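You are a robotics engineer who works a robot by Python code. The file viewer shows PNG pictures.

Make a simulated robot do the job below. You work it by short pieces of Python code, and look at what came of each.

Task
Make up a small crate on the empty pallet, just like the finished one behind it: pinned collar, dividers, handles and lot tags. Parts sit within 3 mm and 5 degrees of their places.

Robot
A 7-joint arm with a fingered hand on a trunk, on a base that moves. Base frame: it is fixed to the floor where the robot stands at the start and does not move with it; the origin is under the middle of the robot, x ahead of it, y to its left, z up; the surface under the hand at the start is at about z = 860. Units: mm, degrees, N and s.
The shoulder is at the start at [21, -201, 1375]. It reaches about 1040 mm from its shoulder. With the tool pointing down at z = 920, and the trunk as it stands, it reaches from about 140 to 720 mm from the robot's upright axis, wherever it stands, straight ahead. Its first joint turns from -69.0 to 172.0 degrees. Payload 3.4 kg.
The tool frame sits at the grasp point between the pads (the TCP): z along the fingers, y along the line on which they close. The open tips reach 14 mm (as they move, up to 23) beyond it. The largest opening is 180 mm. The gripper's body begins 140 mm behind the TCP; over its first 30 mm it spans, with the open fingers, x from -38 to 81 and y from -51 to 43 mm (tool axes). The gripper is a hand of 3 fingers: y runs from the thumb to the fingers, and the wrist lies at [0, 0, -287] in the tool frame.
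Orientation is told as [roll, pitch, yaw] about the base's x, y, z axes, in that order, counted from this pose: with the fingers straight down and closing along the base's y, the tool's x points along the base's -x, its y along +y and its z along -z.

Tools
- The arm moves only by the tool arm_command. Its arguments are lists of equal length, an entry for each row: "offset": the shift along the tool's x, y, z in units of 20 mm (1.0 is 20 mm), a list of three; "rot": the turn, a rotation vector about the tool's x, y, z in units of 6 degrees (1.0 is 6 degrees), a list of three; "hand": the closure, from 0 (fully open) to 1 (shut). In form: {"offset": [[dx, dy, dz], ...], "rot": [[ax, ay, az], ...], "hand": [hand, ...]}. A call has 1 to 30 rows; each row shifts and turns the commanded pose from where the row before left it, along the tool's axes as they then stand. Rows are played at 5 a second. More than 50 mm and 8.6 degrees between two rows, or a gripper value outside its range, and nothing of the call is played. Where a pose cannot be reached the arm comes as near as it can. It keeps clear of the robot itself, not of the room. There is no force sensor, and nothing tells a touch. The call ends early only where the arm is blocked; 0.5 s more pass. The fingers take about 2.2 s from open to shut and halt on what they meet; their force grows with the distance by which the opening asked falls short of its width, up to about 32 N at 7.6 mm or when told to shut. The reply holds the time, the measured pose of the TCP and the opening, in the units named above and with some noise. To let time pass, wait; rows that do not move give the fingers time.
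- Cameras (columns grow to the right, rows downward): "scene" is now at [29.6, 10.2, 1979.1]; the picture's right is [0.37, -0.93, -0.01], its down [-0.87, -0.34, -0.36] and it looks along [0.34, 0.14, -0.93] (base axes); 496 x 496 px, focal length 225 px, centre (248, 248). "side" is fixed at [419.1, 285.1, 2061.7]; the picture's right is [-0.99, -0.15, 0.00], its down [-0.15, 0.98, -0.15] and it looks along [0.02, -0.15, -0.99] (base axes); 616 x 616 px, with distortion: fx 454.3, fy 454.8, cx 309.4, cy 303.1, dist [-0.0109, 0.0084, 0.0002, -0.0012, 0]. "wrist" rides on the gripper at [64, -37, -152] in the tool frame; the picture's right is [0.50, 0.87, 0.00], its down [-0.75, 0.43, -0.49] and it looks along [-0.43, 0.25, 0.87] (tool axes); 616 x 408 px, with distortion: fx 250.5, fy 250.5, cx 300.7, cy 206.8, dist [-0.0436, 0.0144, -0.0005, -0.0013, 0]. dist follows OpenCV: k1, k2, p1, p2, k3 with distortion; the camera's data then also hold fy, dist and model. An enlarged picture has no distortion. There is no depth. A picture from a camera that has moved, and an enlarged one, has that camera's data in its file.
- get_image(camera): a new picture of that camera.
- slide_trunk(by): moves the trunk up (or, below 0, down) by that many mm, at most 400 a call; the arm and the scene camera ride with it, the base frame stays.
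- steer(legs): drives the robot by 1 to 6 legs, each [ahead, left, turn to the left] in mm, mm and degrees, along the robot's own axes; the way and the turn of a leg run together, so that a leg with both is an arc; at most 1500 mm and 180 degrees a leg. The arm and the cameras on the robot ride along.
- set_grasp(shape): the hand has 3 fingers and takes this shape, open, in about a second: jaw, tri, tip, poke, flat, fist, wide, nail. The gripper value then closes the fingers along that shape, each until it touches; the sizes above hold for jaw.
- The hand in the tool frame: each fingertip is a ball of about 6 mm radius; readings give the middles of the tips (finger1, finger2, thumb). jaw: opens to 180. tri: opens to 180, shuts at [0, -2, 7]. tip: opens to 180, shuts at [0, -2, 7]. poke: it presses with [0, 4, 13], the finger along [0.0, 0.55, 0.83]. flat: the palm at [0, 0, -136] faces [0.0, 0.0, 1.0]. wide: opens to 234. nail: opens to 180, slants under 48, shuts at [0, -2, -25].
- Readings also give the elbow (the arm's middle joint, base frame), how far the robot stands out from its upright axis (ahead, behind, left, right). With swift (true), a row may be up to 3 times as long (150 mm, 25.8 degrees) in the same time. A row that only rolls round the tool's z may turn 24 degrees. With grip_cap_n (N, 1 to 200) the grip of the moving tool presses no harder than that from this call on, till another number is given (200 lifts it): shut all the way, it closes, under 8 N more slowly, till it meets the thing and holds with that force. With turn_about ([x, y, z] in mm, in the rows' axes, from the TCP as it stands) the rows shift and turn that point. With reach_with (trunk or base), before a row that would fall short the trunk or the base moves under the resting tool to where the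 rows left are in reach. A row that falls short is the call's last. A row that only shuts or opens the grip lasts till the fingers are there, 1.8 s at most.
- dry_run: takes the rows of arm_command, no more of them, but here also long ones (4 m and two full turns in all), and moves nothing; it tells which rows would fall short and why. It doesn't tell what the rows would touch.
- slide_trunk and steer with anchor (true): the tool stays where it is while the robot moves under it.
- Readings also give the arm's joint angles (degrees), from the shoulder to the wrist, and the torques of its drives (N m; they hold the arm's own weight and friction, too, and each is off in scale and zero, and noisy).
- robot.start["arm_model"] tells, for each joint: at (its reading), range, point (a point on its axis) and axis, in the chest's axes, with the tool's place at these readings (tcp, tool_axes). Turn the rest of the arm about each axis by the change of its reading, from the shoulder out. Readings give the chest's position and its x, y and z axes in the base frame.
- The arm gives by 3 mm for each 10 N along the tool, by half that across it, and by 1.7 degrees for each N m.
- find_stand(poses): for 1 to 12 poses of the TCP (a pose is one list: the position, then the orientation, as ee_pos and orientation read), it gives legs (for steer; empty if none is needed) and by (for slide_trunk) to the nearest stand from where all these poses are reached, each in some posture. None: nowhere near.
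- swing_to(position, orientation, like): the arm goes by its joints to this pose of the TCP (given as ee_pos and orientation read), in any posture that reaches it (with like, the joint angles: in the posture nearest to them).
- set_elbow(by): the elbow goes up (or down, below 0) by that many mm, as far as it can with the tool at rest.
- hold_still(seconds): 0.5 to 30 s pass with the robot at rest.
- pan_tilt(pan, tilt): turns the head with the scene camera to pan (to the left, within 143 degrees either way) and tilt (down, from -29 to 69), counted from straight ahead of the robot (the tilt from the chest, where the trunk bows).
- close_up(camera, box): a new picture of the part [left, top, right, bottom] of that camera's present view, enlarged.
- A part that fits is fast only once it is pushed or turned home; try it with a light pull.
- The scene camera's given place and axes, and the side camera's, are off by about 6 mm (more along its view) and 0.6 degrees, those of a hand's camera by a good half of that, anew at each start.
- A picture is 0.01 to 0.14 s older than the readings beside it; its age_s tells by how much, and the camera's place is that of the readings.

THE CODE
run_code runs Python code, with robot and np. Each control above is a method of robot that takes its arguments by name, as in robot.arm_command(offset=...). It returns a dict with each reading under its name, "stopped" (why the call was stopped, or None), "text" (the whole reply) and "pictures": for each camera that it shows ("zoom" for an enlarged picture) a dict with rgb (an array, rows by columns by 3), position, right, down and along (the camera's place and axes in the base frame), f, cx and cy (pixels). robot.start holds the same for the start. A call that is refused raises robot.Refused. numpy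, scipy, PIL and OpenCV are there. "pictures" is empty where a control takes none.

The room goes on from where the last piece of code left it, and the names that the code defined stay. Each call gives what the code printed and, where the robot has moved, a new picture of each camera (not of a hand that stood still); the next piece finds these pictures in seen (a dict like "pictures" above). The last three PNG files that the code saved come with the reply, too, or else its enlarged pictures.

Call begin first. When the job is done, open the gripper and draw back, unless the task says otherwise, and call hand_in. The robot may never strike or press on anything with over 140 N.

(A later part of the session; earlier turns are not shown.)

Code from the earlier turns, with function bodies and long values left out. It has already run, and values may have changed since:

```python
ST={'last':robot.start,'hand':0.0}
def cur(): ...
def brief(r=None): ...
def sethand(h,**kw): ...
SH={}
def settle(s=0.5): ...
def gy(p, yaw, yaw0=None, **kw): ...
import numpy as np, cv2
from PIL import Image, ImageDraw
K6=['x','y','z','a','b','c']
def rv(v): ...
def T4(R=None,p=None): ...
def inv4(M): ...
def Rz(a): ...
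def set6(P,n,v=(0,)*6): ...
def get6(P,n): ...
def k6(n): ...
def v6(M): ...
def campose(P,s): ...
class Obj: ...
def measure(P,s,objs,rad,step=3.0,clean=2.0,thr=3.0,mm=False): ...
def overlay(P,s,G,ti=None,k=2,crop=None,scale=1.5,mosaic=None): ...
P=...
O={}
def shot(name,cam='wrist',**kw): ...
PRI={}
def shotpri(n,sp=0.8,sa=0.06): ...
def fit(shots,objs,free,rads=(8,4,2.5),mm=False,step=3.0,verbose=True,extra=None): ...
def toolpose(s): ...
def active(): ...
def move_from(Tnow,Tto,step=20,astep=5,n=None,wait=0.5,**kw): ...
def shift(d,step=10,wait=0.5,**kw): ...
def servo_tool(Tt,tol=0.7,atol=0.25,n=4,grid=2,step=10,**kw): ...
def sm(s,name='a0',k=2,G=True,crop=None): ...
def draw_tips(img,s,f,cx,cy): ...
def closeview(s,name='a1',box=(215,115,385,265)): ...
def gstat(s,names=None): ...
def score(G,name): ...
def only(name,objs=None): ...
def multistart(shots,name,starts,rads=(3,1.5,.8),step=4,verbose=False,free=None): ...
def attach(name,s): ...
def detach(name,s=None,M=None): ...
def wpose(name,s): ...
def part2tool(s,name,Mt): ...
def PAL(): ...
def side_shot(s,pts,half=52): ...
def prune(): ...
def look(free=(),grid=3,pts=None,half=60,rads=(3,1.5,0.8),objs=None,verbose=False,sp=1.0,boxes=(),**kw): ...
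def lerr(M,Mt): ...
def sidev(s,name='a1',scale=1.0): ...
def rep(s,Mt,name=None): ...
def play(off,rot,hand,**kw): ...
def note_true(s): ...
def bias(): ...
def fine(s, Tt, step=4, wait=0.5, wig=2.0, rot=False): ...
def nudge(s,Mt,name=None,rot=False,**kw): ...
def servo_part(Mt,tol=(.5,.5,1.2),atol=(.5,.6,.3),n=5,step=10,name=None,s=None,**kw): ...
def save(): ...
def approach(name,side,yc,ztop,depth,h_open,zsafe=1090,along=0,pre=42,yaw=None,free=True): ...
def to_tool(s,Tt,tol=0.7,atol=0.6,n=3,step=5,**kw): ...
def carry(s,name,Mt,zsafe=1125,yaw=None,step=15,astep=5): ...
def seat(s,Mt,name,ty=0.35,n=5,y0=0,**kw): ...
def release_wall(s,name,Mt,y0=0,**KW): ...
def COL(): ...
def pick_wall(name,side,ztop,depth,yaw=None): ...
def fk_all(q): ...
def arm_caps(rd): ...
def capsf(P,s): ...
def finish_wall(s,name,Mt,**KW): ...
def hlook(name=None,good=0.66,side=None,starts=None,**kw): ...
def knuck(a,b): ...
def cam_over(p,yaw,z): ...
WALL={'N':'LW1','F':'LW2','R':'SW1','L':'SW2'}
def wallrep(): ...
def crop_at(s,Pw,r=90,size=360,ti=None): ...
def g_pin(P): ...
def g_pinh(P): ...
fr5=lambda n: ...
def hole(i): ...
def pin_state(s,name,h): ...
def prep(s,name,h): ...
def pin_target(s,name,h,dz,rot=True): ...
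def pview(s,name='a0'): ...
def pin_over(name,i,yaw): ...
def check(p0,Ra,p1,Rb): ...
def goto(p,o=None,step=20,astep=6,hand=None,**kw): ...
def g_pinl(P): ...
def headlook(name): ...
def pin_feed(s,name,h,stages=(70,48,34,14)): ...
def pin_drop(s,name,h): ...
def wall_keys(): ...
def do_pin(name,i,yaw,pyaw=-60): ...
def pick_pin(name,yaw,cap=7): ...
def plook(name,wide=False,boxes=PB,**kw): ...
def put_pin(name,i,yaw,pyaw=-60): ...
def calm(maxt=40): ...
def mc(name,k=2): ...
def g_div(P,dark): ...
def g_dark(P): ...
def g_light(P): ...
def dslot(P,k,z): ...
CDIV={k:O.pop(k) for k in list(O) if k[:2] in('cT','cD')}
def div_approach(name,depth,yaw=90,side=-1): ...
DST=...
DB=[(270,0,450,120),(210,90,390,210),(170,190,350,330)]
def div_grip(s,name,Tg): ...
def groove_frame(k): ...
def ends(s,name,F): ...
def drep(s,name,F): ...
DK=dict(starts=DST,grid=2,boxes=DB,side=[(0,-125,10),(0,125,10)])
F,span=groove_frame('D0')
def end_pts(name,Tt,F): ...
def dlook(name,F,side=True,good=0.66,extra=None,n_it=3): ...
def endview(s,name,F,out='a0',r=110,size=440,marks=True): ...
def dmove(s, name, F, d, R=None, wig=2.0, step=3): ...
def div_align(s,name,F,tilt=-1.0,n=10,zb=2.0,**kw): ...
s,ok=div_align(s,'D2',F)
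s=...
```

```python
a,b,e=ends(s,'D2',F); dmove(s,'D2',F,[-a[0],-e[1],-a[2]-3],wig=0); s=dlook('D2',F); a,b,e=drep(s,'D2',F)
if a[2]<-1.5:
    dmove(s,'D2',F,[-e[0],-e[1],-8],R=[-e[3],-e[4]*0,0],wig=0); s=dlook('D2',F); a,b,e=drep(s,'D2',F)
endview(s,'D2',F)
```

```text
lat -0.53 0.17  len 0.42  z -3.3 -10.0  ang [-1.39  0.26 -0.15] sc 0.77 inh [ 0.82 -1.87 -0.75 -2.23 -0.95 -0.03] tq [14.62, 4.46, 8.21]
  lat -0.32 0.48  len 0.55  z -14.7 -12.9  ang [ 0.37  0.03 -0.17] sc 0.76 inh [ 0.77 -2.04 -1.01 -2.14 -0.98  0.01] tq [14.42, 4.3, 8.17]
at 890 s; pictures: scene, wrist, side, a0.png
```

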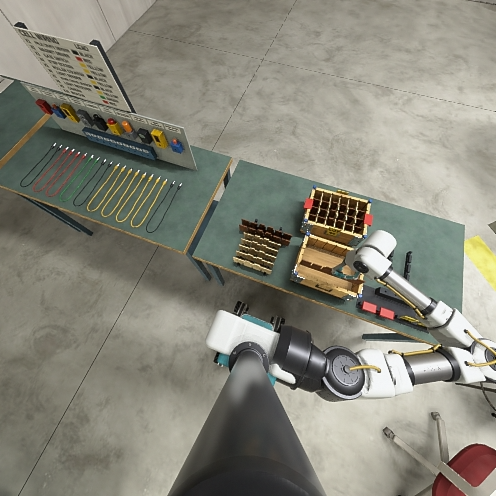

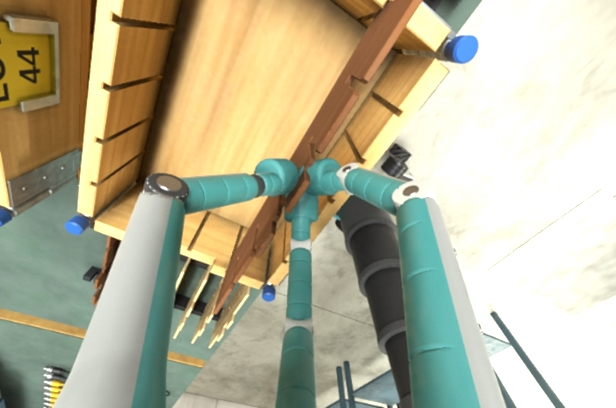

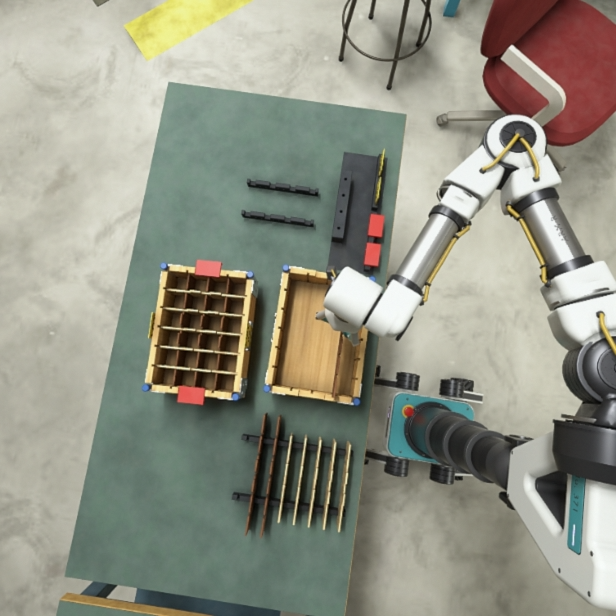

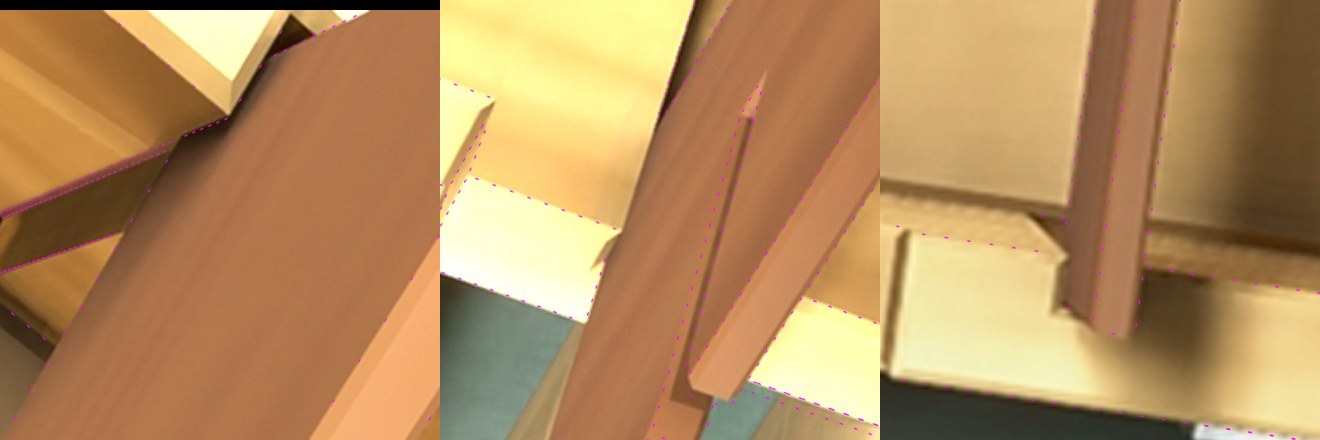

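```python
def div_lower(s,name,F,zs,step=4,**kw):
    for z in zs:
        a,b,e=ends(s,name,F); top=(inv4(F)@wpose(name,s)@[0,0,65,1])[:3]
        w=np.clip(-e[2]/65,0.3,0.8)
        dmove(s,name,F,[-((1-w)*e[0]+w*top[0]),-((1-w)*e[1]+w*top[1]),z-e[2]],wig=0,step=step)
        s=dlook(name,F,n_it=1,**kw); a,b,e=drep(s,name,F)
        if e[2]>z+2.8 or abs(e[3])>1.5 or s['sc']<.45: print('held up'); return s,False
    return s,True
def div_release(s,name,F,z0=-83.4):
    sethand(0.87); settle(.8); detach(name,M=F@T4(None,[0,0,z0])); shift([0,0,30],step=8)
    s=hlook(name,starts=[(0,0,z,a,0,0) for z in(0,3,7,12) for a in(0,)]+DST[1:7],grid=3); a,b,e=ends(s,name,F)
    print('released: lat %.2f %.2f len %.2f above seat %.2f %.2f'%(a[0],b[0],e[1],a[2]-z0,b[2]-z0),e[3:],'sc %.2f'%s['sc'])
    ST.setdefault('placed',[]).append(name); save(); return s
s,ok=div_lower(s,'D2',F,[-30,-48,-66,-81.5])
if ok: s=div_release(s,'D2',F)
sm(s,crop=(100,0,1100,760))
```

```text
lat 0.22 0.50  len -0.70  z -30.2 -28.9  ang [ 0.27 -0.1  -0.06] sc 0.75 inh [ 0.92 -2.38 -0.65 -2.26 -1.08  0.12] tq [14.13, 5.35, 8.25]
  lat 0.50 0.27  len -0.58  z -46.4 -48.7  ang [-0.47 -0.98  0.05] sc 0.74 inh [ 1.94 -3.14 -0.34 -2.98 -1.89  0.24] tq [13.17, 5.63, 7.31]
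  lat 0.04 0.15  len -0.87  z -65.7 -68.6  ang [-0.61 -0.35 -0.02] sc 0.70 inh [ 1.33 -3.3  -0.13 -3.14 -1.29  0.15] tq [13.67, 6.46, 7.51]
  lat 0.15 0.05  len -0.16  z -80.0 -81.2  ang [-0.24 -0.45  0.02] sc 0.74 inh [ 1.33 -2.89 -0.27 -2.79 -1.42  0.2 ] tq [13.37, 5.96, 7.47]
released: lat -0.72 -0.07 len 1.28 above seat -2.06 0.36 [ 0.5  -0.26 -0.14] sc 0.67
at 901 s; pictures: scene, wrist, side, a0.png
```

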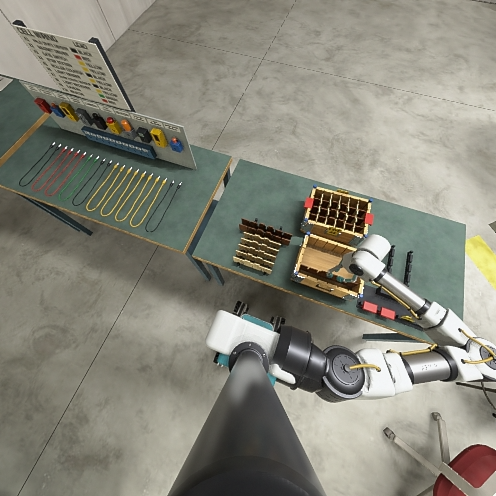

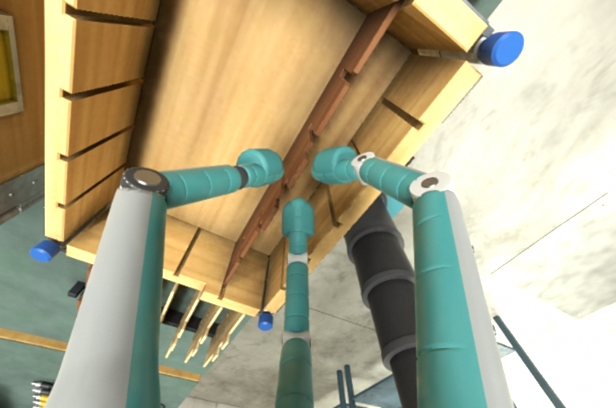

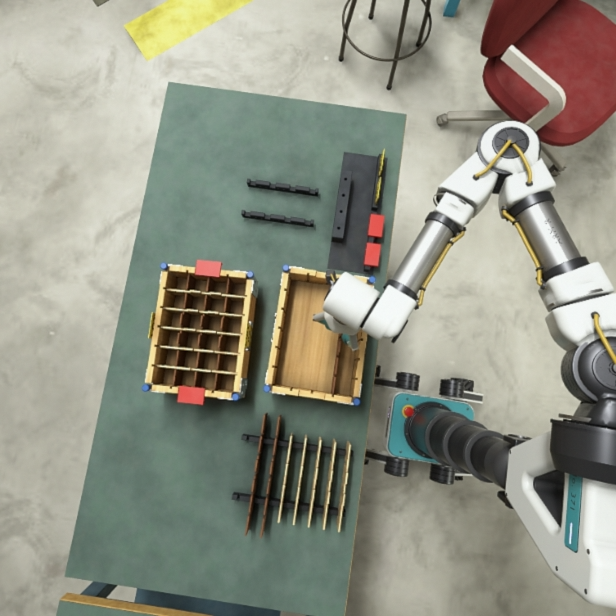

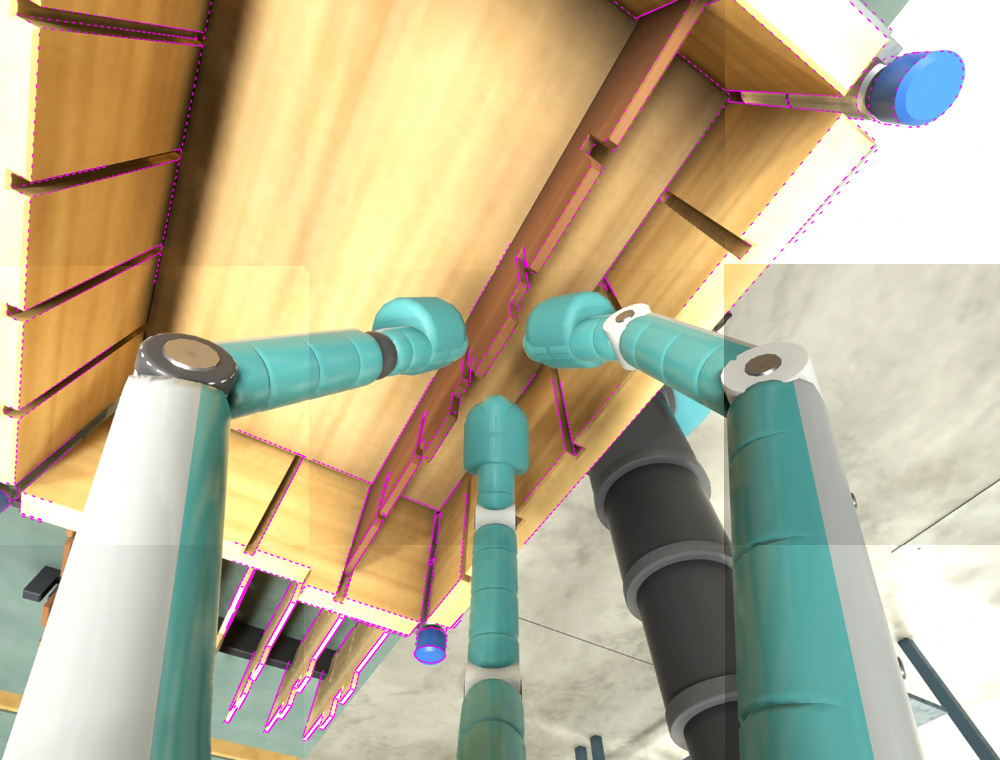

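```python
set6(P,'D2'); G,_=fit([s['name']],only('D2'),['D2.x','D2.y','D2.b'],rads=(1.5,.7,.5),mm=True,verbose=False); print(get6(P,'D2'),score(G,'D2'))
def div_release(s,name,F,z0=-83.4):
    sethand(0.87); settle(.8); detach(name,M=F@T4(None,[0,0,z0])); shift([0,0,30],step=8)
    s=look(grid=3,objs=[q if q.name!=name else Obj(name,q.geom,q.pose,False,False) for q in active()])
    sc=multistart([s['name']],name,[(0,y,z,0,0,0) for z in(0,2.7,6,10,14) for y in(-.6,.6)],rads=(1.2,.7,.5),step=2,free=[name+'.'+k for k in 'xyzb'])
    s['G'],_=fit([s['name']],active(),[name+'.'+k for k in 'xyzab'],rads=(.5,),mm=True,step=2,verbose=False); a,b,e=ends(s,name,F)
    print('released: lat %.2f %.2f len %.2f above seat %.2f %.2f'%(a[0],b[0],e[1],a[2]-z0,b[2]-z0),e[3:],'sc %.2f'%sc)
    ST.setdefault('placed',[]).append(name); save(); return s
def div_enter(s,name,F,tilt=-1.0,**kw):
    for attempt in range(4):
        s,ok=div_align(s,name,F,tilt=tilt,**kw)
        if not ok: return s,False
        a,b,e=ends(s,name,F); dmove(s,name,F,[-b[0]*.6,-e[1]*.6,-b[2]-2.6],wig=0); s=dlook(name,F,**kw); a,b,e=drep(s,name,F)
        if b[2]<-1.3: break
        print('first end rests on the wall'); dmove(s,name,F,[-b[0],-e[1],4.5],wig=0); s=dlook(name,F,**kw); drep(s,name,F)
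    else: return s,False
    for attempt in range(4):
        a,b,e=ends(s,name,F)
        if a[2]<-1.5: return s,True
        dmove(s,name,F,[-a[0],-e[1],-a[2]-3],wig=0); s=dlook(name,F,**kw); a,b,e=drep(s,name,F)
        if a[2]<-1.5: return s,True
        print('second end rests on the wall'); dmove(s,name,F,[-a[0],-e[1],2.5],wig=0); s=dlook(name,F,**kw); drep(s,name,F)
    return s,False
def div_over(s,name,key,yaw,tilt=-1.0,**kw):
    F,span=groove_frame(key)
    carry(s,name,F@T4(None,[0,0,40]),zsafe=1122,yaw=yaw)
    s=hlook(starts=DST,grid=2,boxes=DB); drep(s,name,F)
    if s['sc']<.5: raise RuntimeError('poor fit')
    move_from(toolpose(s),part2tool(s,name,F@T4(rv([tilt,0,0]),[0,0,14])),step=8)
    s=dlook(name,F,extra=wall_keys(),**kw); F,span=groove_frame(key); print('span',span); drep(s,name,F)
    return s,F
def do_dark(name,key):
    s,Tg=div_approach(name,10); s=div_grip(s,name,Tg)
    if s['sc']<.55 or wpose(name,s)[2,3]<884: raise RuntimeError('bad pick')
    s,F=div_over(s,name,key,90)
    s,ok=div_enter(s,name,F)
    if ok:
        a,b,e=ends(s,name,F); dmove(s,name,F,[-e[0],-e[1],-8],R=[-e[3]*.8,0,0],wig=0); s=dlook(name,F,n_it=1); drep(s,name,F)
        s,ok=div_lower(s,name,F,[-30,-48,-66,-81.5])
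    if ok: s=div_release(s,name,F); sm(s,crop=(100,0,1100,760))
    else: endview(s,name,F)
    return s,F,ok
s,F,ok=do_dark('D1','D1'); print(ok)
```

```text
[-0.29  0.66  0.    0.   -0.19  0.  ] 0.6489958665172718
  above [-1.28 -0.13  1.18  0.1   0.03  0.09] sc 0.89 [511.51 545.27 866.89   0.1    0.06   0.49]
  tool err [ 0.72 -0.5  -1.62  0.08  0.03  0.1 ]
  tool err [-0.66 -0.39 -1.53  0.07  0.07  0.1 ]
  tool err [ 0.02 -0.33 -0.59  0.07  0.08  0.09]
  tool err [-0.21  0.22  1.23  0.02  0.05  0.15]
t 917.9 pos [507.1, 522.7, 934.1] ori [0.0, 0.1, 90.4] w 3.3 stop None 
   q [73.2, 8.3, -91.6, 87.1, 73.3, -85.3, -101.1] elb [342.6, 195.3, 1262.8] tips [[3.1, 3.9, 6.1], [-3.2, 3.9, 6.5], [0.2, -6.3, 5.2]]
0.7326365130044874 [512.1  543.02 867.48  -0.3   -2.38   0.36]
0.7581365523572531 [513.5  539.   890.43  -1.79  -3.42   0.89] [ 0.95 -1.52  0.48 -1.39 -0.97  0.52]
t 919.8 pos [508.1, 521.1, 957.3] ori [0.0, 0.2, 90.4] w 3.3 stop None 
   q [74.7, 9.1, -90.3, 88.9, 74.6, -87.2, -100.5] elb [348.1, 190.7, 1272.7] tips [[4.7, 2.8, 6.5], [-3.2, 3.9, 6.5], [0.2, -6.3, 5.2]]
  lat 5.56 6.34  len -5.04  z 60.3 49.0  ang [-2.34 -3.85 -0.08] sc 0.74 inh [ 1.29 -2.19 -0.22 -1.94 -1.39  0.54] tq [16.43, 3.14, 8.64]
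span 281.85599821094166
  lat 1.04 1.10  len 1.24  z 17.1 11.1  ang [-1.26 -0.38 -0.01] sc 0.73 inh [ 1.37 -1.98 -0.22 -2.36 -1.43  0.59] tq [16.99, 2.97, 8.79]
  lat 0.58 0.53  len 0.08  z 9.3 2.9  ang [-1.33 -0.41  0.01] sc 0.79 inh [ 1.38 -2.04 -0.23 -2.43 -1.44  0.6 ] tq [16.9, 3.87, 8.92]
  lat -0.35 -0.38  len 0.58  z 9.2 2.7  ang [-1.36 -0.42  0.01] sc 0.76 inh [ 1.38 -2.04 -0.26 -2.45 -1.45  0.61] tq [16.59, 3.71, 8.88]
  lat 0.20 0.21  len 0.76  z 3.6 -2.6  ang [-1.31 -0.43  0.  ] sc 0.77 inh [ 1.38 -2.02 -0.32 -2.41 -1.47  0.6 ] tq [16.56, 3.59, 8.97]
  lat 0.38 0.30  len -1.03  z -4.6 -11.0  ang [-1.34 -0.43  0.02] sc 0.78 inh [ 1.37 -2.02 -0.34 -2.43 -1.47  0.62] tq [16.42, 3.39, 8.9]
  lat 0.67 -0.26  len -0.54  z -15.8 -17.9  ang [-0.44 -0.34  0.19] sc 0.78 inh [ 1.47 -2.31 -0.18 -2.68 -1.41  0.31] tq [16.68, 3.7, 8.9]
  lat 0.60 -0.43  len -0.24  z -29.0 -30.8  ang [-0.35 -0.65  0.22] sc 0.78 inh [ 1.72 -2.3  -0.36 -2.63 -1.69  0.33] tq [16.42, 4.72, 8.86]
  lat 0.24 0.54  len -1.44  z -48.6 -47.5  ang [ 0.24 -1.75 -0.07] sc 0.75 inh [ 2.81 -2.25 -1.04 -2.05 -2.81  0.07] tq [14.45, 5.74, 7.22]
  lat 0.68 0.34  len -0.57  z -63.9 -64.9  ang [-0.22 -0.67  0.07] sc 0.74 inh [ 1.92 -2.67  0.17 -2.49 -1.82  0.19] tq [16.83, 4.46, 9.13]
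  lat 0.52 0.42  len 0.23  z -81.0 -81.5  ang [-0.11 -0.9   0.02] sc 0.73 inh [ 1.94 -2.65 -0.26 -2.39 -1.96  0.17] tq [14.58, 4.67, 7.23]
released: lat 0.23 0.23 len 1.18 above seat 1.67 1.64 [-0.01  0.06 -0.  ] sc 0.75
True
at 950 s; pictures: scene, wrist, side, a0.png
```

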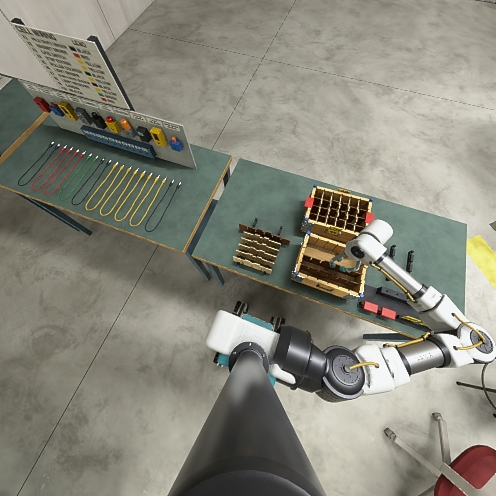

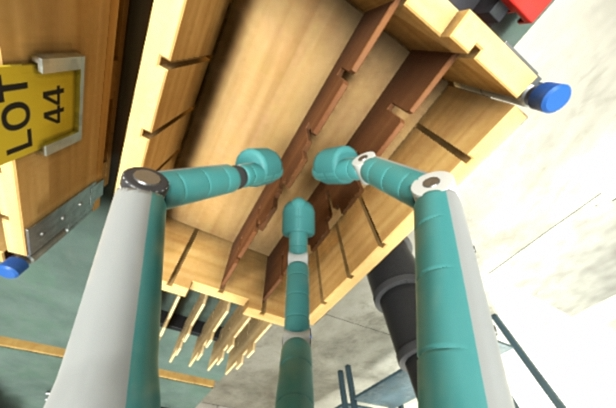

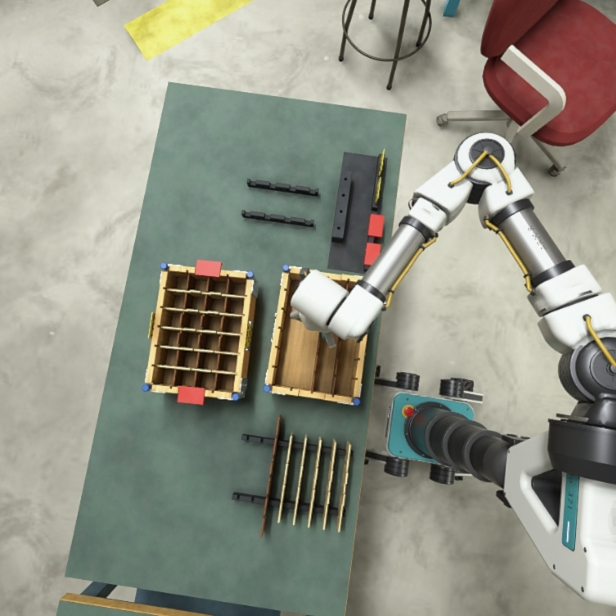

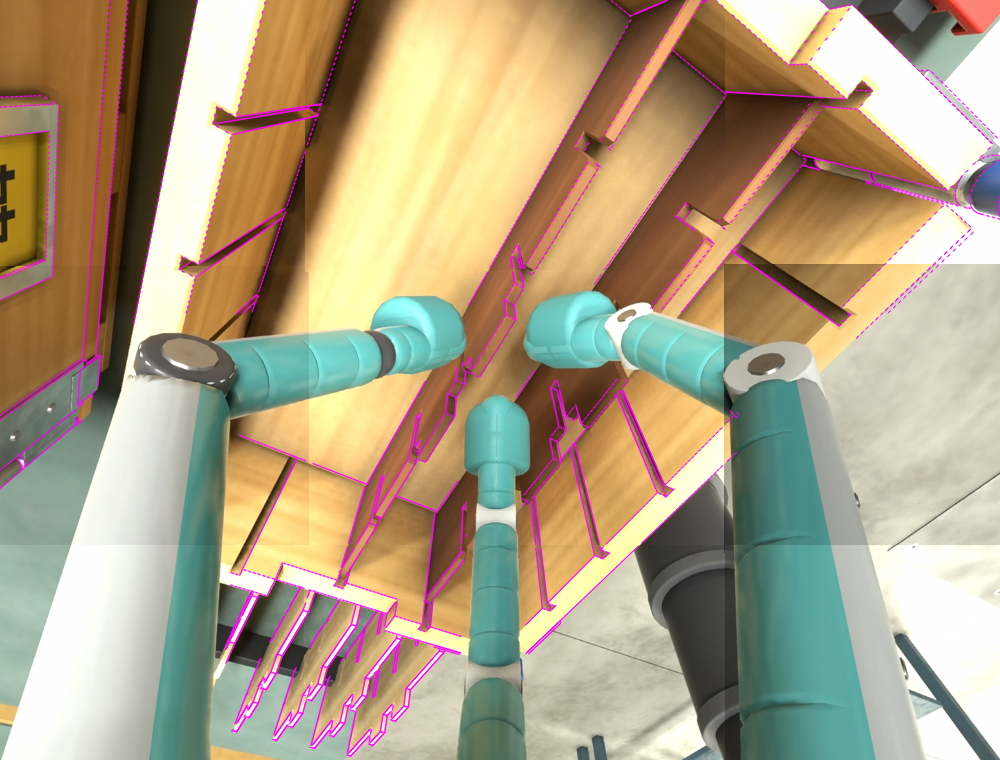

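```python
s,F,ok=do_dark('D0','D2'); print(ok)
def survey(names,views=None,tag='r',walls=True,z=1100):
    p=cur()[0]
    if p[2]<z: shift([0,0,z-p[2]],step=12,wait=0)
    ST['hand']=0.0; vs=[]
    for i,(p,y) in enumerate(views or [([430,190,z],130),([410,130,z],60),([390,195,z],-30),([400,260,z],-100)]):
        gy(p,y); settle(.8); n='%s%d'%(tag,i); shot(n,grid=3); shotpri(n); vs.append(n)
        fit([n],[o if o.name not in names else Obj(o.name,o.geom,o.pose,False,False) for o in active()],k6('S'+n),rads=(3,1.5,.8),mm=True,verbose=False)
    for d in names:
        for k in K6: PRI.pop(d+'.'+k,None)
        multistart(vs,d,[(0,0,z,0,0,0) for z in(0,-1.5,1.5)],rads=(1.5,.7),step=3)
    G,sd=fit(vs,active(),sum([k6('S'+n) for n in vs],[])+sum([k6(d) for d in names],[])+(wall_keys() if walls else []),rads=(1,.6),mm=True)
    for n in vs: SH[n]['G']=G
    return vs,G
KEY={'D2':'D0','D1':'D1','D0':'D2'}
def divrep(G):
    for d,k in KEY.items():
        F,_=groove_frame(k); a,b,e=ends(None,d,F); print(d,'->',k,'lat %.2f %.2f len %.2f above seat %.2f %.2f'%(a[0],b[0],e[1],a[2]+83.4,b[2]+83.4),e[3:],'sc %.2f'%score(G,d))
if ok:
    vs,G=survey(list(KEY)); divrep(G); wallrep(); sm(SH[vs[2]],crop=(250,0,1000,600))
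```

```text
above [-0.25  1.45  0.01 -0.03 -0.19  0.01] sc 0.89 [475.53 544.96 866.83   0.09   0.02   0.52]
  tool err [-0.41 -1.47  1.01  0.   -0.18  0.01]
  tool err [-0.08 -0.7  -0.24  0.   -0.18  0.  ]
  tool err [-1.03  0.58 -0.67 -0.04 -0.2   0.02]
  tool err [-0.38 -0.08  1.31 -0.02 -0.2   0.01]
t 966.0 pos [472.3, 521.1, 934.4] ori [0.3, 0.0, 90.5] w 5.2 stop None 
   q [71.0, 10.6, -90.3, 94.6, 71.0, -87.9, -96.5] elb [338.2, 177.3, 1246.9] tips [[2.8, 3.6, 6.4], [-3.9, 3.5, 6.3], [0.4, -6.2, 5.4]]
0.7628490303180416 [475.88 543.84 867.78  -0.47  -1.55   0.41]
0.7848410677876695 [478.3  542.59 890.03  -1.79  -3.16  -0.36] [ 1.66 -1.42 -1.28 -1.3  -1.53 -0.76]
t 968.0 pos [474.2, 520.7, 956.9] ori [0.2, 0.0, 90.5] w 5.2 stop None 
   q [72.5, 10.9, -88.8, 96.0, 72.6, -89.8, -95.9] elb [342.8, 178.0, 1257.2] tips [[2.8, 3.6, 6.4], [-3.9, 3.5, 6.3], [0.4, -6.2, 5.4]]
  lat 7.32 7.47  len -2.33  z 67.0 54.6  ang [-2.58 -3.92  0.06] sc 0.73 inh [ 1.82 -1.61 -1.37 -2.05 -1.64 -0.73] tq [18.61, 1.12, 9.19]
span 281.5615814126084
  lat -1.09 -1.23  len -0.72  z 15.5 11.2  ang [-0.88  0.36  0.03] sc 0.76 inh [ 1.92 -1.61 -0.46 -2.04 -1.5  -0.82] tq [18.94, 2.22, 9.46]
  lat -0.31 -0.45  len 0.16  z 6.6 1.9  ang [-0.96  0.36  0.03] sc 0.78 inh [ 1.91 -1.64 -0.5  -2.11 -1.5  -0.82] tq [19.09, 2.77, 9.51]
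  lat 0.08 -0.03  len 0.15  z 6.2 1.6  ang [-0.95  0.35  0.02] sc 0.77 inh [ 1.9  -1.65 -0.49 -2.1  -1.49 -0.82] tq [19.03, 2.69, 9.42]
  lat -0.06 -0.18  len 0.97  z 1.9 -2.8  ang [-0.98  0.37  0.02] sc 0.77 inh [ 1.9  -1.65 -0.5  -2.12 -1.49 -0.82] tq [19.34, 2.38, 9.5]
  lat 0.33 0.34  len -0.04  z -3.2 -8.2  ang [-1.05  0.32 -0.01] sc 0.77 inh [ 1.92 -1.73 -0.6  -2.21 -1.52 -0.85] tq [19.0, 2.93, 9.42]
  lat 0.27 0.22  len -0.25  z -13.5 -15.7  ang [-0.46  0.52  0.01] sc 0.77 inh [ 1.4  -1.76 -0.8  -2.29 -1.1  -0.85] tq [19.13, 2.48, 9.54]
  lat 0.36 0.28  len -0.30  z -30.2 -32.0  ang [-0.37  0.09  0.02] sc 0.71 inh [ 1.89 -1.64 -0.7  -2.17 -1.54 -0.86] tq [18.72, 3.88, 9.35]
  lat 0.31 0.32  len -0.46  z -46.0 -47.3  ang [-0.28 -0.24 -0.  ] sc 0.78 inh [ 2.28 -1.66 -0.33 -2.12 -1.87 -0.87] tq [18.58, 4.12, 9.5]
  lat 0.67 0.36  len -0.09  z -62.1 -66.2  ang [-0.86 -0.07  0.06] sc 0.78 inh [ 2.13 -2.39 -0.35 -2.7  -1.72 -0.82] tq [18.64, 3.54, 9.49]
  lat 0.70 0.31  len -0.27  z -80.2 -82.0  ang [-0.38 -0.16  0.08] sc 0.74 inh [ 2.06 -1.8  -0.23 -2.24 -1.8  -0.78] tq [17.76, 3.76, 8.59]
released: lat 0.46 0.45 len -0.06 above seat 2.71 2.38 [-0.07  0.08  0.  ] sc 0.78
True
{'r0': (4080, 0.29), 'r1': (4284, 0.27), 'r2': (4637, 0.28), 'r3': (3959, 0.23)}
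D2 -> D0 lat 0.07 0.08 len 0.38 above seat 2.67 2.59 [-0.02  0.05 -0.  ] sc 0.79
D1 -> D1 lat 0.66 0.75 len 0.52 above seat 2.59 2.43 [-0.03 -0.13 -0.02] sc 0.72
D0 -> D2 lat 0.62 0.74 len -0.20 above seat 2.63 2.43 [-0.04 -0.08 -0.02] sc 0.74
N [ 0.13  0.08 -0.09 -0.02  0.07 -0.01]
F [0.13 0.06 0.1  0.01 0.23 0.01]
R [-0.09 -0.32  0.05 -0.07  0.19  0.01]
L [-0.27 -0.14  0.01  0.04  0.13 -0.03]
  knuckles [-103.83 -143.91] [ 0.09 -0.06]
  knuckles [ 103.71 -144.05] [0.56 0.13]
  knuckles [103.68 143.95] [0.15 0.17]
  knuckles [-103.8   144.09] [-0.38  0.14]
at 1014 s; pictures: scene, wrist, side, a0.png
```

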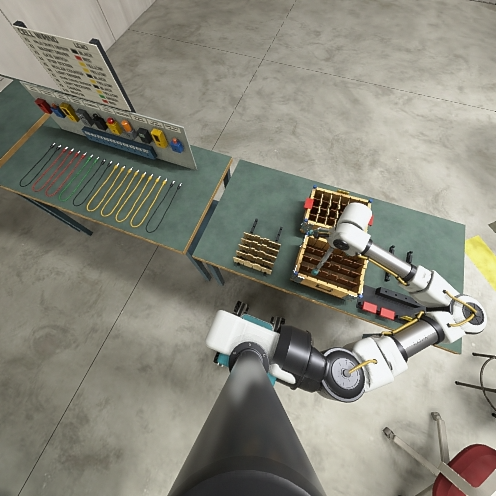

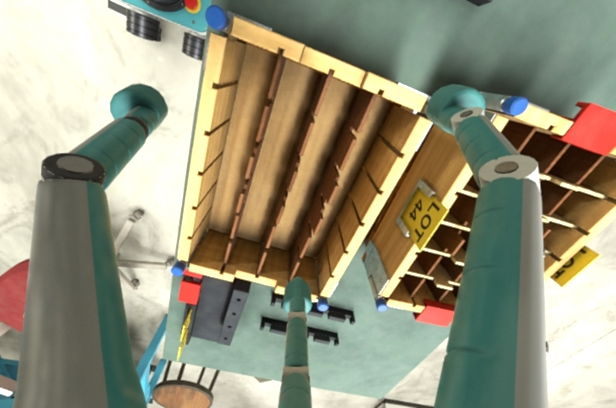

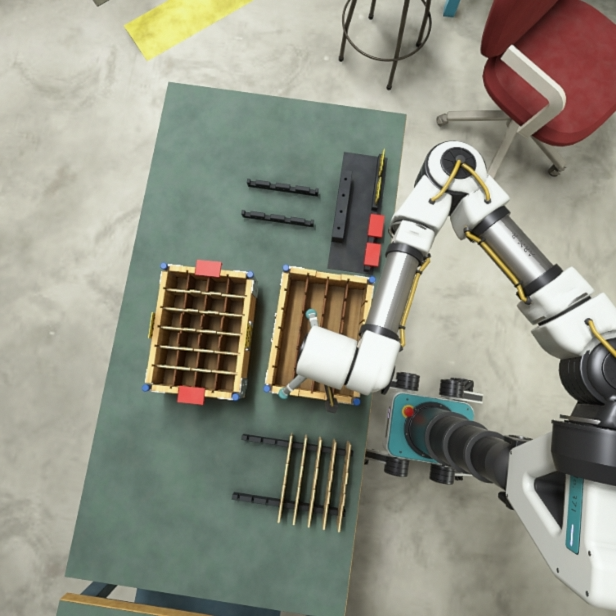

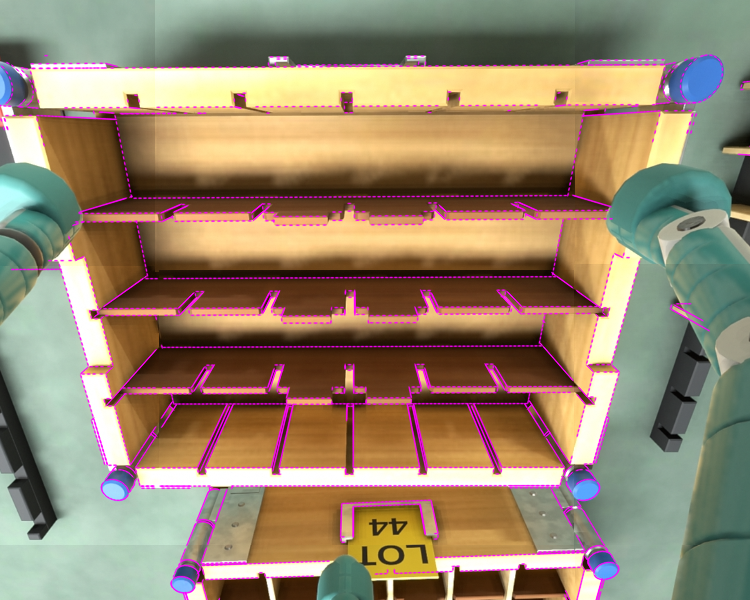

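```python
allc=[o for k,o in O.items() if k[0]=='c' and k!='cin']+list(CDIV.values())
P['clz']=8.85
cob=[o if o.name.startswith('cD') else Obj(o.name,o.geom,o.pose,False,False) for o in allc]
for z in(5,6.2,7.5,9,10.5):
    P['cdz']=z; G,sd=fit(['c1','c2','p2','t1'],cob,['cdz'],rads=(.7,.5),mm=True,verbose=False); print(z,round(P['cdz'],2),np.mean([score(G,'cD%d'%i) for i in range(3)]).round(2))
P['cdz']=8.85
ph=P['PH']
for z in(5,6.5,8,9):
    P['PH']=z; G,sd=fit(['s1','w1','w4','c1','t2','d2'],[O['pal']],['PH'],rads=(.7,.5),mm=True,verbose=False); print('PH',z,round(P['PH'],2),round(score(G,'pal'),3))
P['PH']=ph
G=measure(P,SH['c2'],allc,.5,mm=True); Image.fromarray(overlay(P,SH['c2'],G,ti=4,scale=2)[100:700,300:1000]).save('a0.png')
```

```text
5 6.05 0.45
6.2 6.13 0.44
7.5 8.74 0.78
9 8.74 0.78
10.5 8.93 0.61
PH 5 6.7 0.727
PH 6.5 6.69 0.727
PH 8 6.75 0.725
PH 9 7.45 0.651
at 1014 s; pictures: a0.png
```

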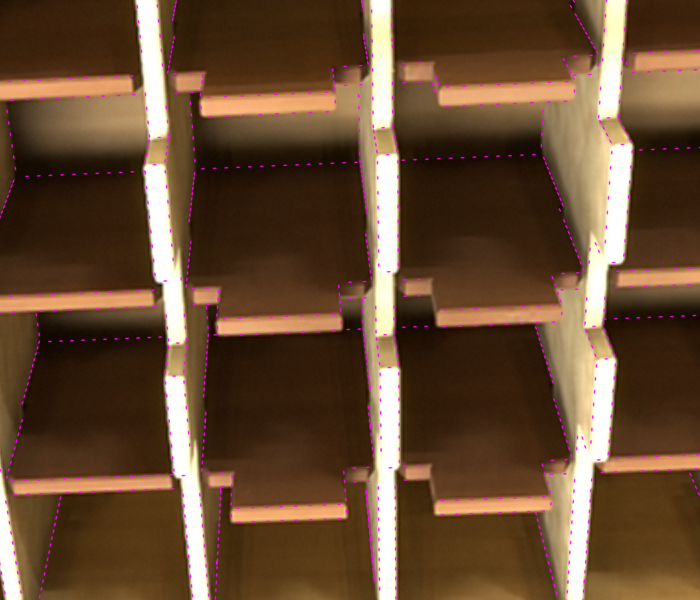

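```python
Z0=-80.8; P['PH']=7.0
def light_first(name,key):
    s,Tg=div_approach(name,2); s=div_grip(s,name,Tg)
    if s['sc']<.5 or wpose(name,s)[2,3]<884: raise RuntimeError('bad pick')
    s,F=div_over(s,name,key,0,tilt=-1.3)
    return s,F
s,F=light_first('T4','T4'); endview(s,'T4',F); sm(s,'a1',crop=(0,0,1232,760))
```

```text
above [ 0.73  0.62  0.91 -0.14  0.26 -0.23] sc 0.92 [439.56 543.85 868.4   -0.07   0.15   0.52]
  tool err [-0.84 -1.7   0.27 -0.16  0.29 -0.22]
  tool err [-0.67  0.28  0.37 -0.17  0.25 -0.22]
  tool err [ 0.28  1.08 -0.07 -0.2   0.3  -0.22]
  tool err [-0.22  0.12 -0.1  -0.2   0.3  -0.21]
t 1032.3 pos [438.2, 519.9, 946.1] ori [-0.2, -0.1, 90.8] w 2.8 stop None 
   q [73.2, 12.7, -94.1, 102.4, 71.8, -86.1, -90.1] elb [338.5, 167.2, 1269.4] tips [[3.4, 4.9, 7.3], [-3.2, 5.4, 6.1], [0.6, -5.0, 5.9]]
0.820613742234582 [440.   543.72 868.29  -0.47  -1.46   0.5 ]
0.794720997122545 [439.67 542.76 889.62  -0.82  -2.27   0.29] [ 1.03 -0.48 -0.05 -0.35 -0.79 -0.19]
t 1034.2 pos [436.6, 520.1, 966.5] ori [-0.3, -0.1, 90.7] w 2.8 stop None 
   q [74.6, 13.1, -92.7, 104.1, 73.4, -87.8, -89.4] elb [343.6, 165.7, 1281.5] tips [[3.4, 4.9, 7.3], [-3.2, 5.4, 6.1], [0.6, -5.0, 5.9]]
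  lat 3.05 3.94  len 0.03  z 53.6 49.7  ang [-1.15 -2.62 -0.23] sc 0.78 inh [ 1.61 -0.61 -0.12 -0.43 -1.26 -0.29] tq [18.05, 1.72, 8.32]
span 201.3155057707344
  lat -0.18 0.35  len -1.04  z 15.3 10.4  ang [-1.43 -0.17 -0.15] sc 0.85 inh [ 1.68 -0.83 -0.18 -0.76 -1.31 -0.26] tq [17.88, 2.27, 8.32]
at 1044 s; pictures: scene, wrist, side, a0.png, a1.png
```

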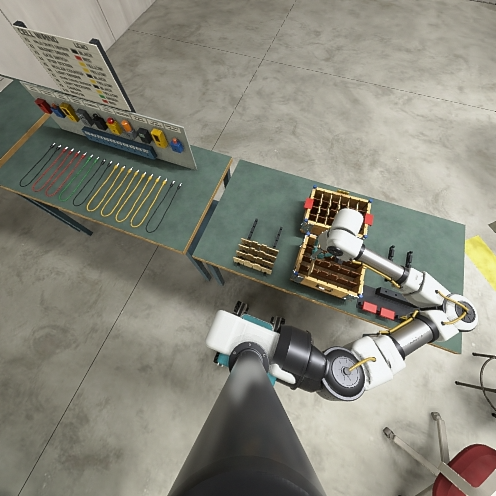

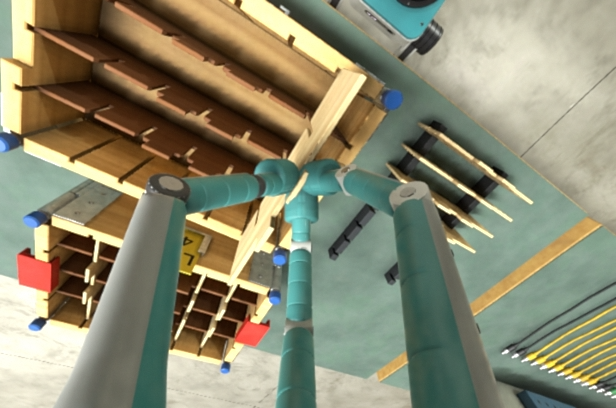

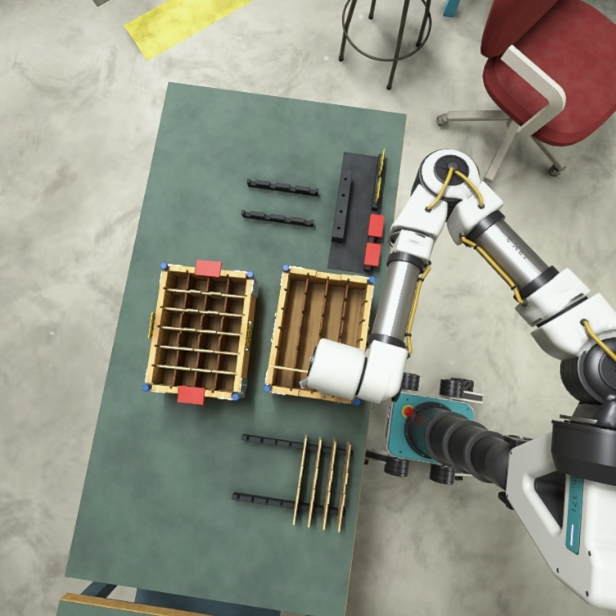

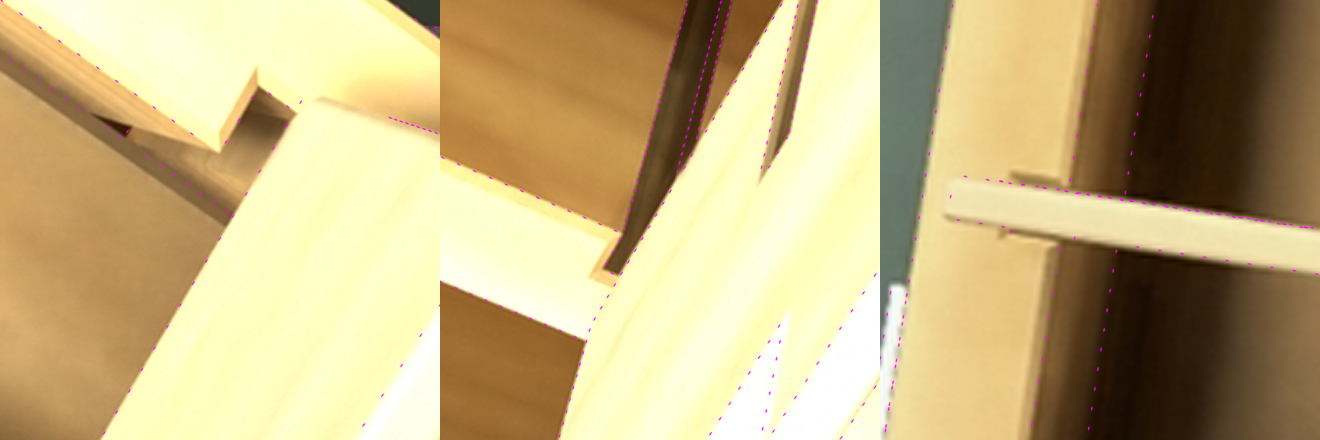

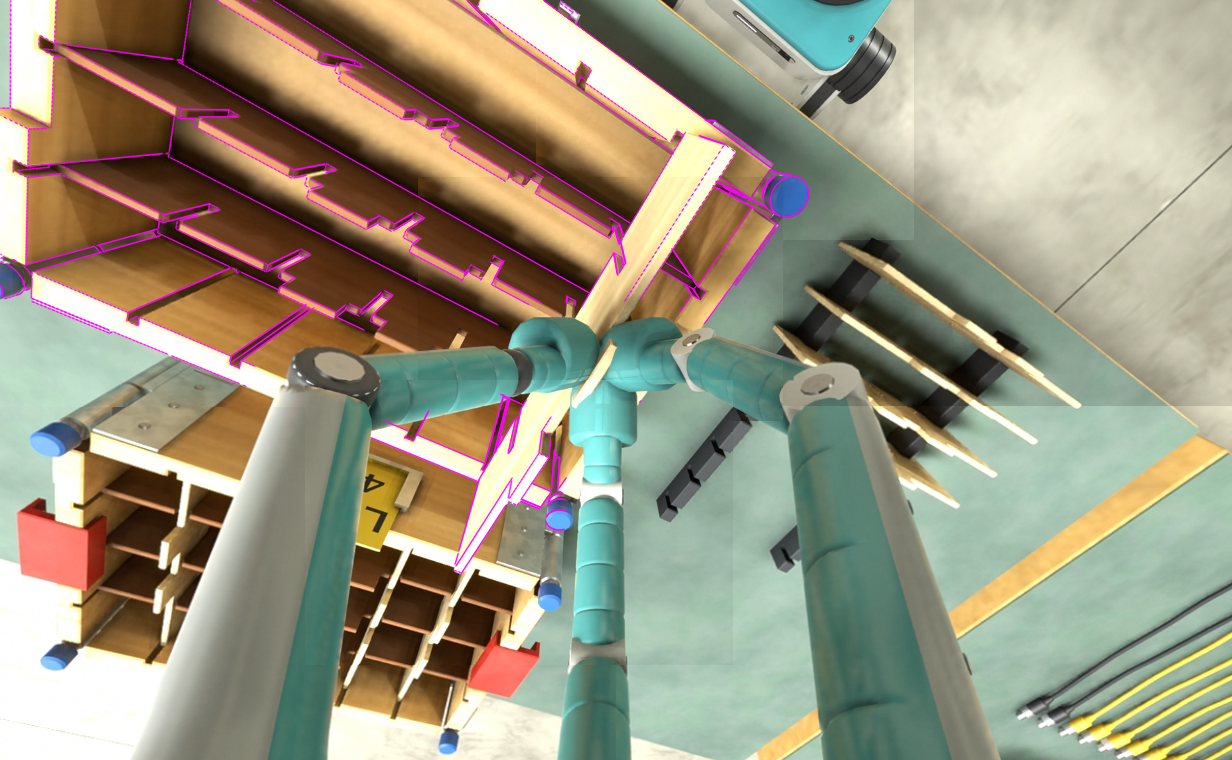

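```python
def light_rest(s,name,F):
    s,ok=div_enter(s,name,F,tilt=-1.3)
    if ok:
        a,b,e=ends(s,name,F); dmove(s,name,F,[-e[0],-e[1]+.2,-6],R=[-e[3]*.9,0,0],wig=0); s=dlook(name,F,n_it=1); drep(s,name,F)
        s,ok=div_lower(s,name,F,[-24,-42,-54,-70])
    if ok: s=div_release(s,name,F,z0=Z0); sm(s,crop=(100,0,1100,760))
    else: endview(s,name,F)
    return s,ok
s,ok=light_rest(s,'T4',F); print(ok)
```

```text
lat -0.38 0.14  len -0.14  z 6.2 1.1  ang [-1.51 -0.2  -0.15] sc 0.85 inh [ 1.69 -0.9  -0.27 -0.84 -1.34 -0.27] tq [17.34, 2.98, 8.32]
  lat 0.20 0.48  len -0.65  z 2.9 -2.3  ang [-1.51 -0.17 -0.08] sc 0.86 inh [ 1.64 -0.89 -0.19 -0.84 -1.31 -0.19] tq [17.63, 2.91, 8.18]
  lat 0.04 0.17  len -0.02  z -2.4 -8.5  ang [-1.77 -0.2  -0.03] sc 0.86 inh [ 1.64 -1.23 -0.21 -1.08 -1.32 -0.15] tq [18.03, 3.21, 8.37]
  lat -0.40 -0.22  len -0.23  z -10.4 -11.7  ang [-0.39 -0.26 -0.05] sc 0.84 inh [ 1.7  -1.05 -0.23 -0.92 -1.4  -0.17] tq [17.25, 2.38, 8.23]
  lat -0.30 0.13  len -0.20  z -23.6 -25.1  ang [-0.42 -0.22 -0.13] sc 0.84 inh [ 1.71 -1.07 -0.14 -0.93 -1.35 -0.25] tq [17.3, 3.56, 8.2]
  lat -0.18 -0.26  len 0.26  z -42.2 -43.2  ang [-0.27 -0.24  0.02] sc 0.82 inh [ 1.92 -1.33 -0.14 -1.1  -1.57 -0.13] tq [17.2, 3.06, 8.13]
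  lat 0.35 -0.37  len -0.24  z -53.7 -54.3  ang [-0.15 -0.11  0.21] sc 0.86 inh [ 1.66 -1.34  0.03 -1.03 -1.46  0.03] tq [16.56, 4.1, 8.08]
  lat 0.50 0.23  len -0.16  z -68.4 -69.7  ang [-0.39  0.09  0.08] sc 0.90 inh [ 1.45 -1.58  0.01 -1.18 -1.29 -0.12] tq [17.2, 4.54, 8.02]
released: lat 0.03 0.03 len 0.19 above seat 0.32 0.76 [ 0.13  0.18 -0.  ] sc 0.84
True
at 1060 s; pictures: scene, wrist, side, a0.png
```

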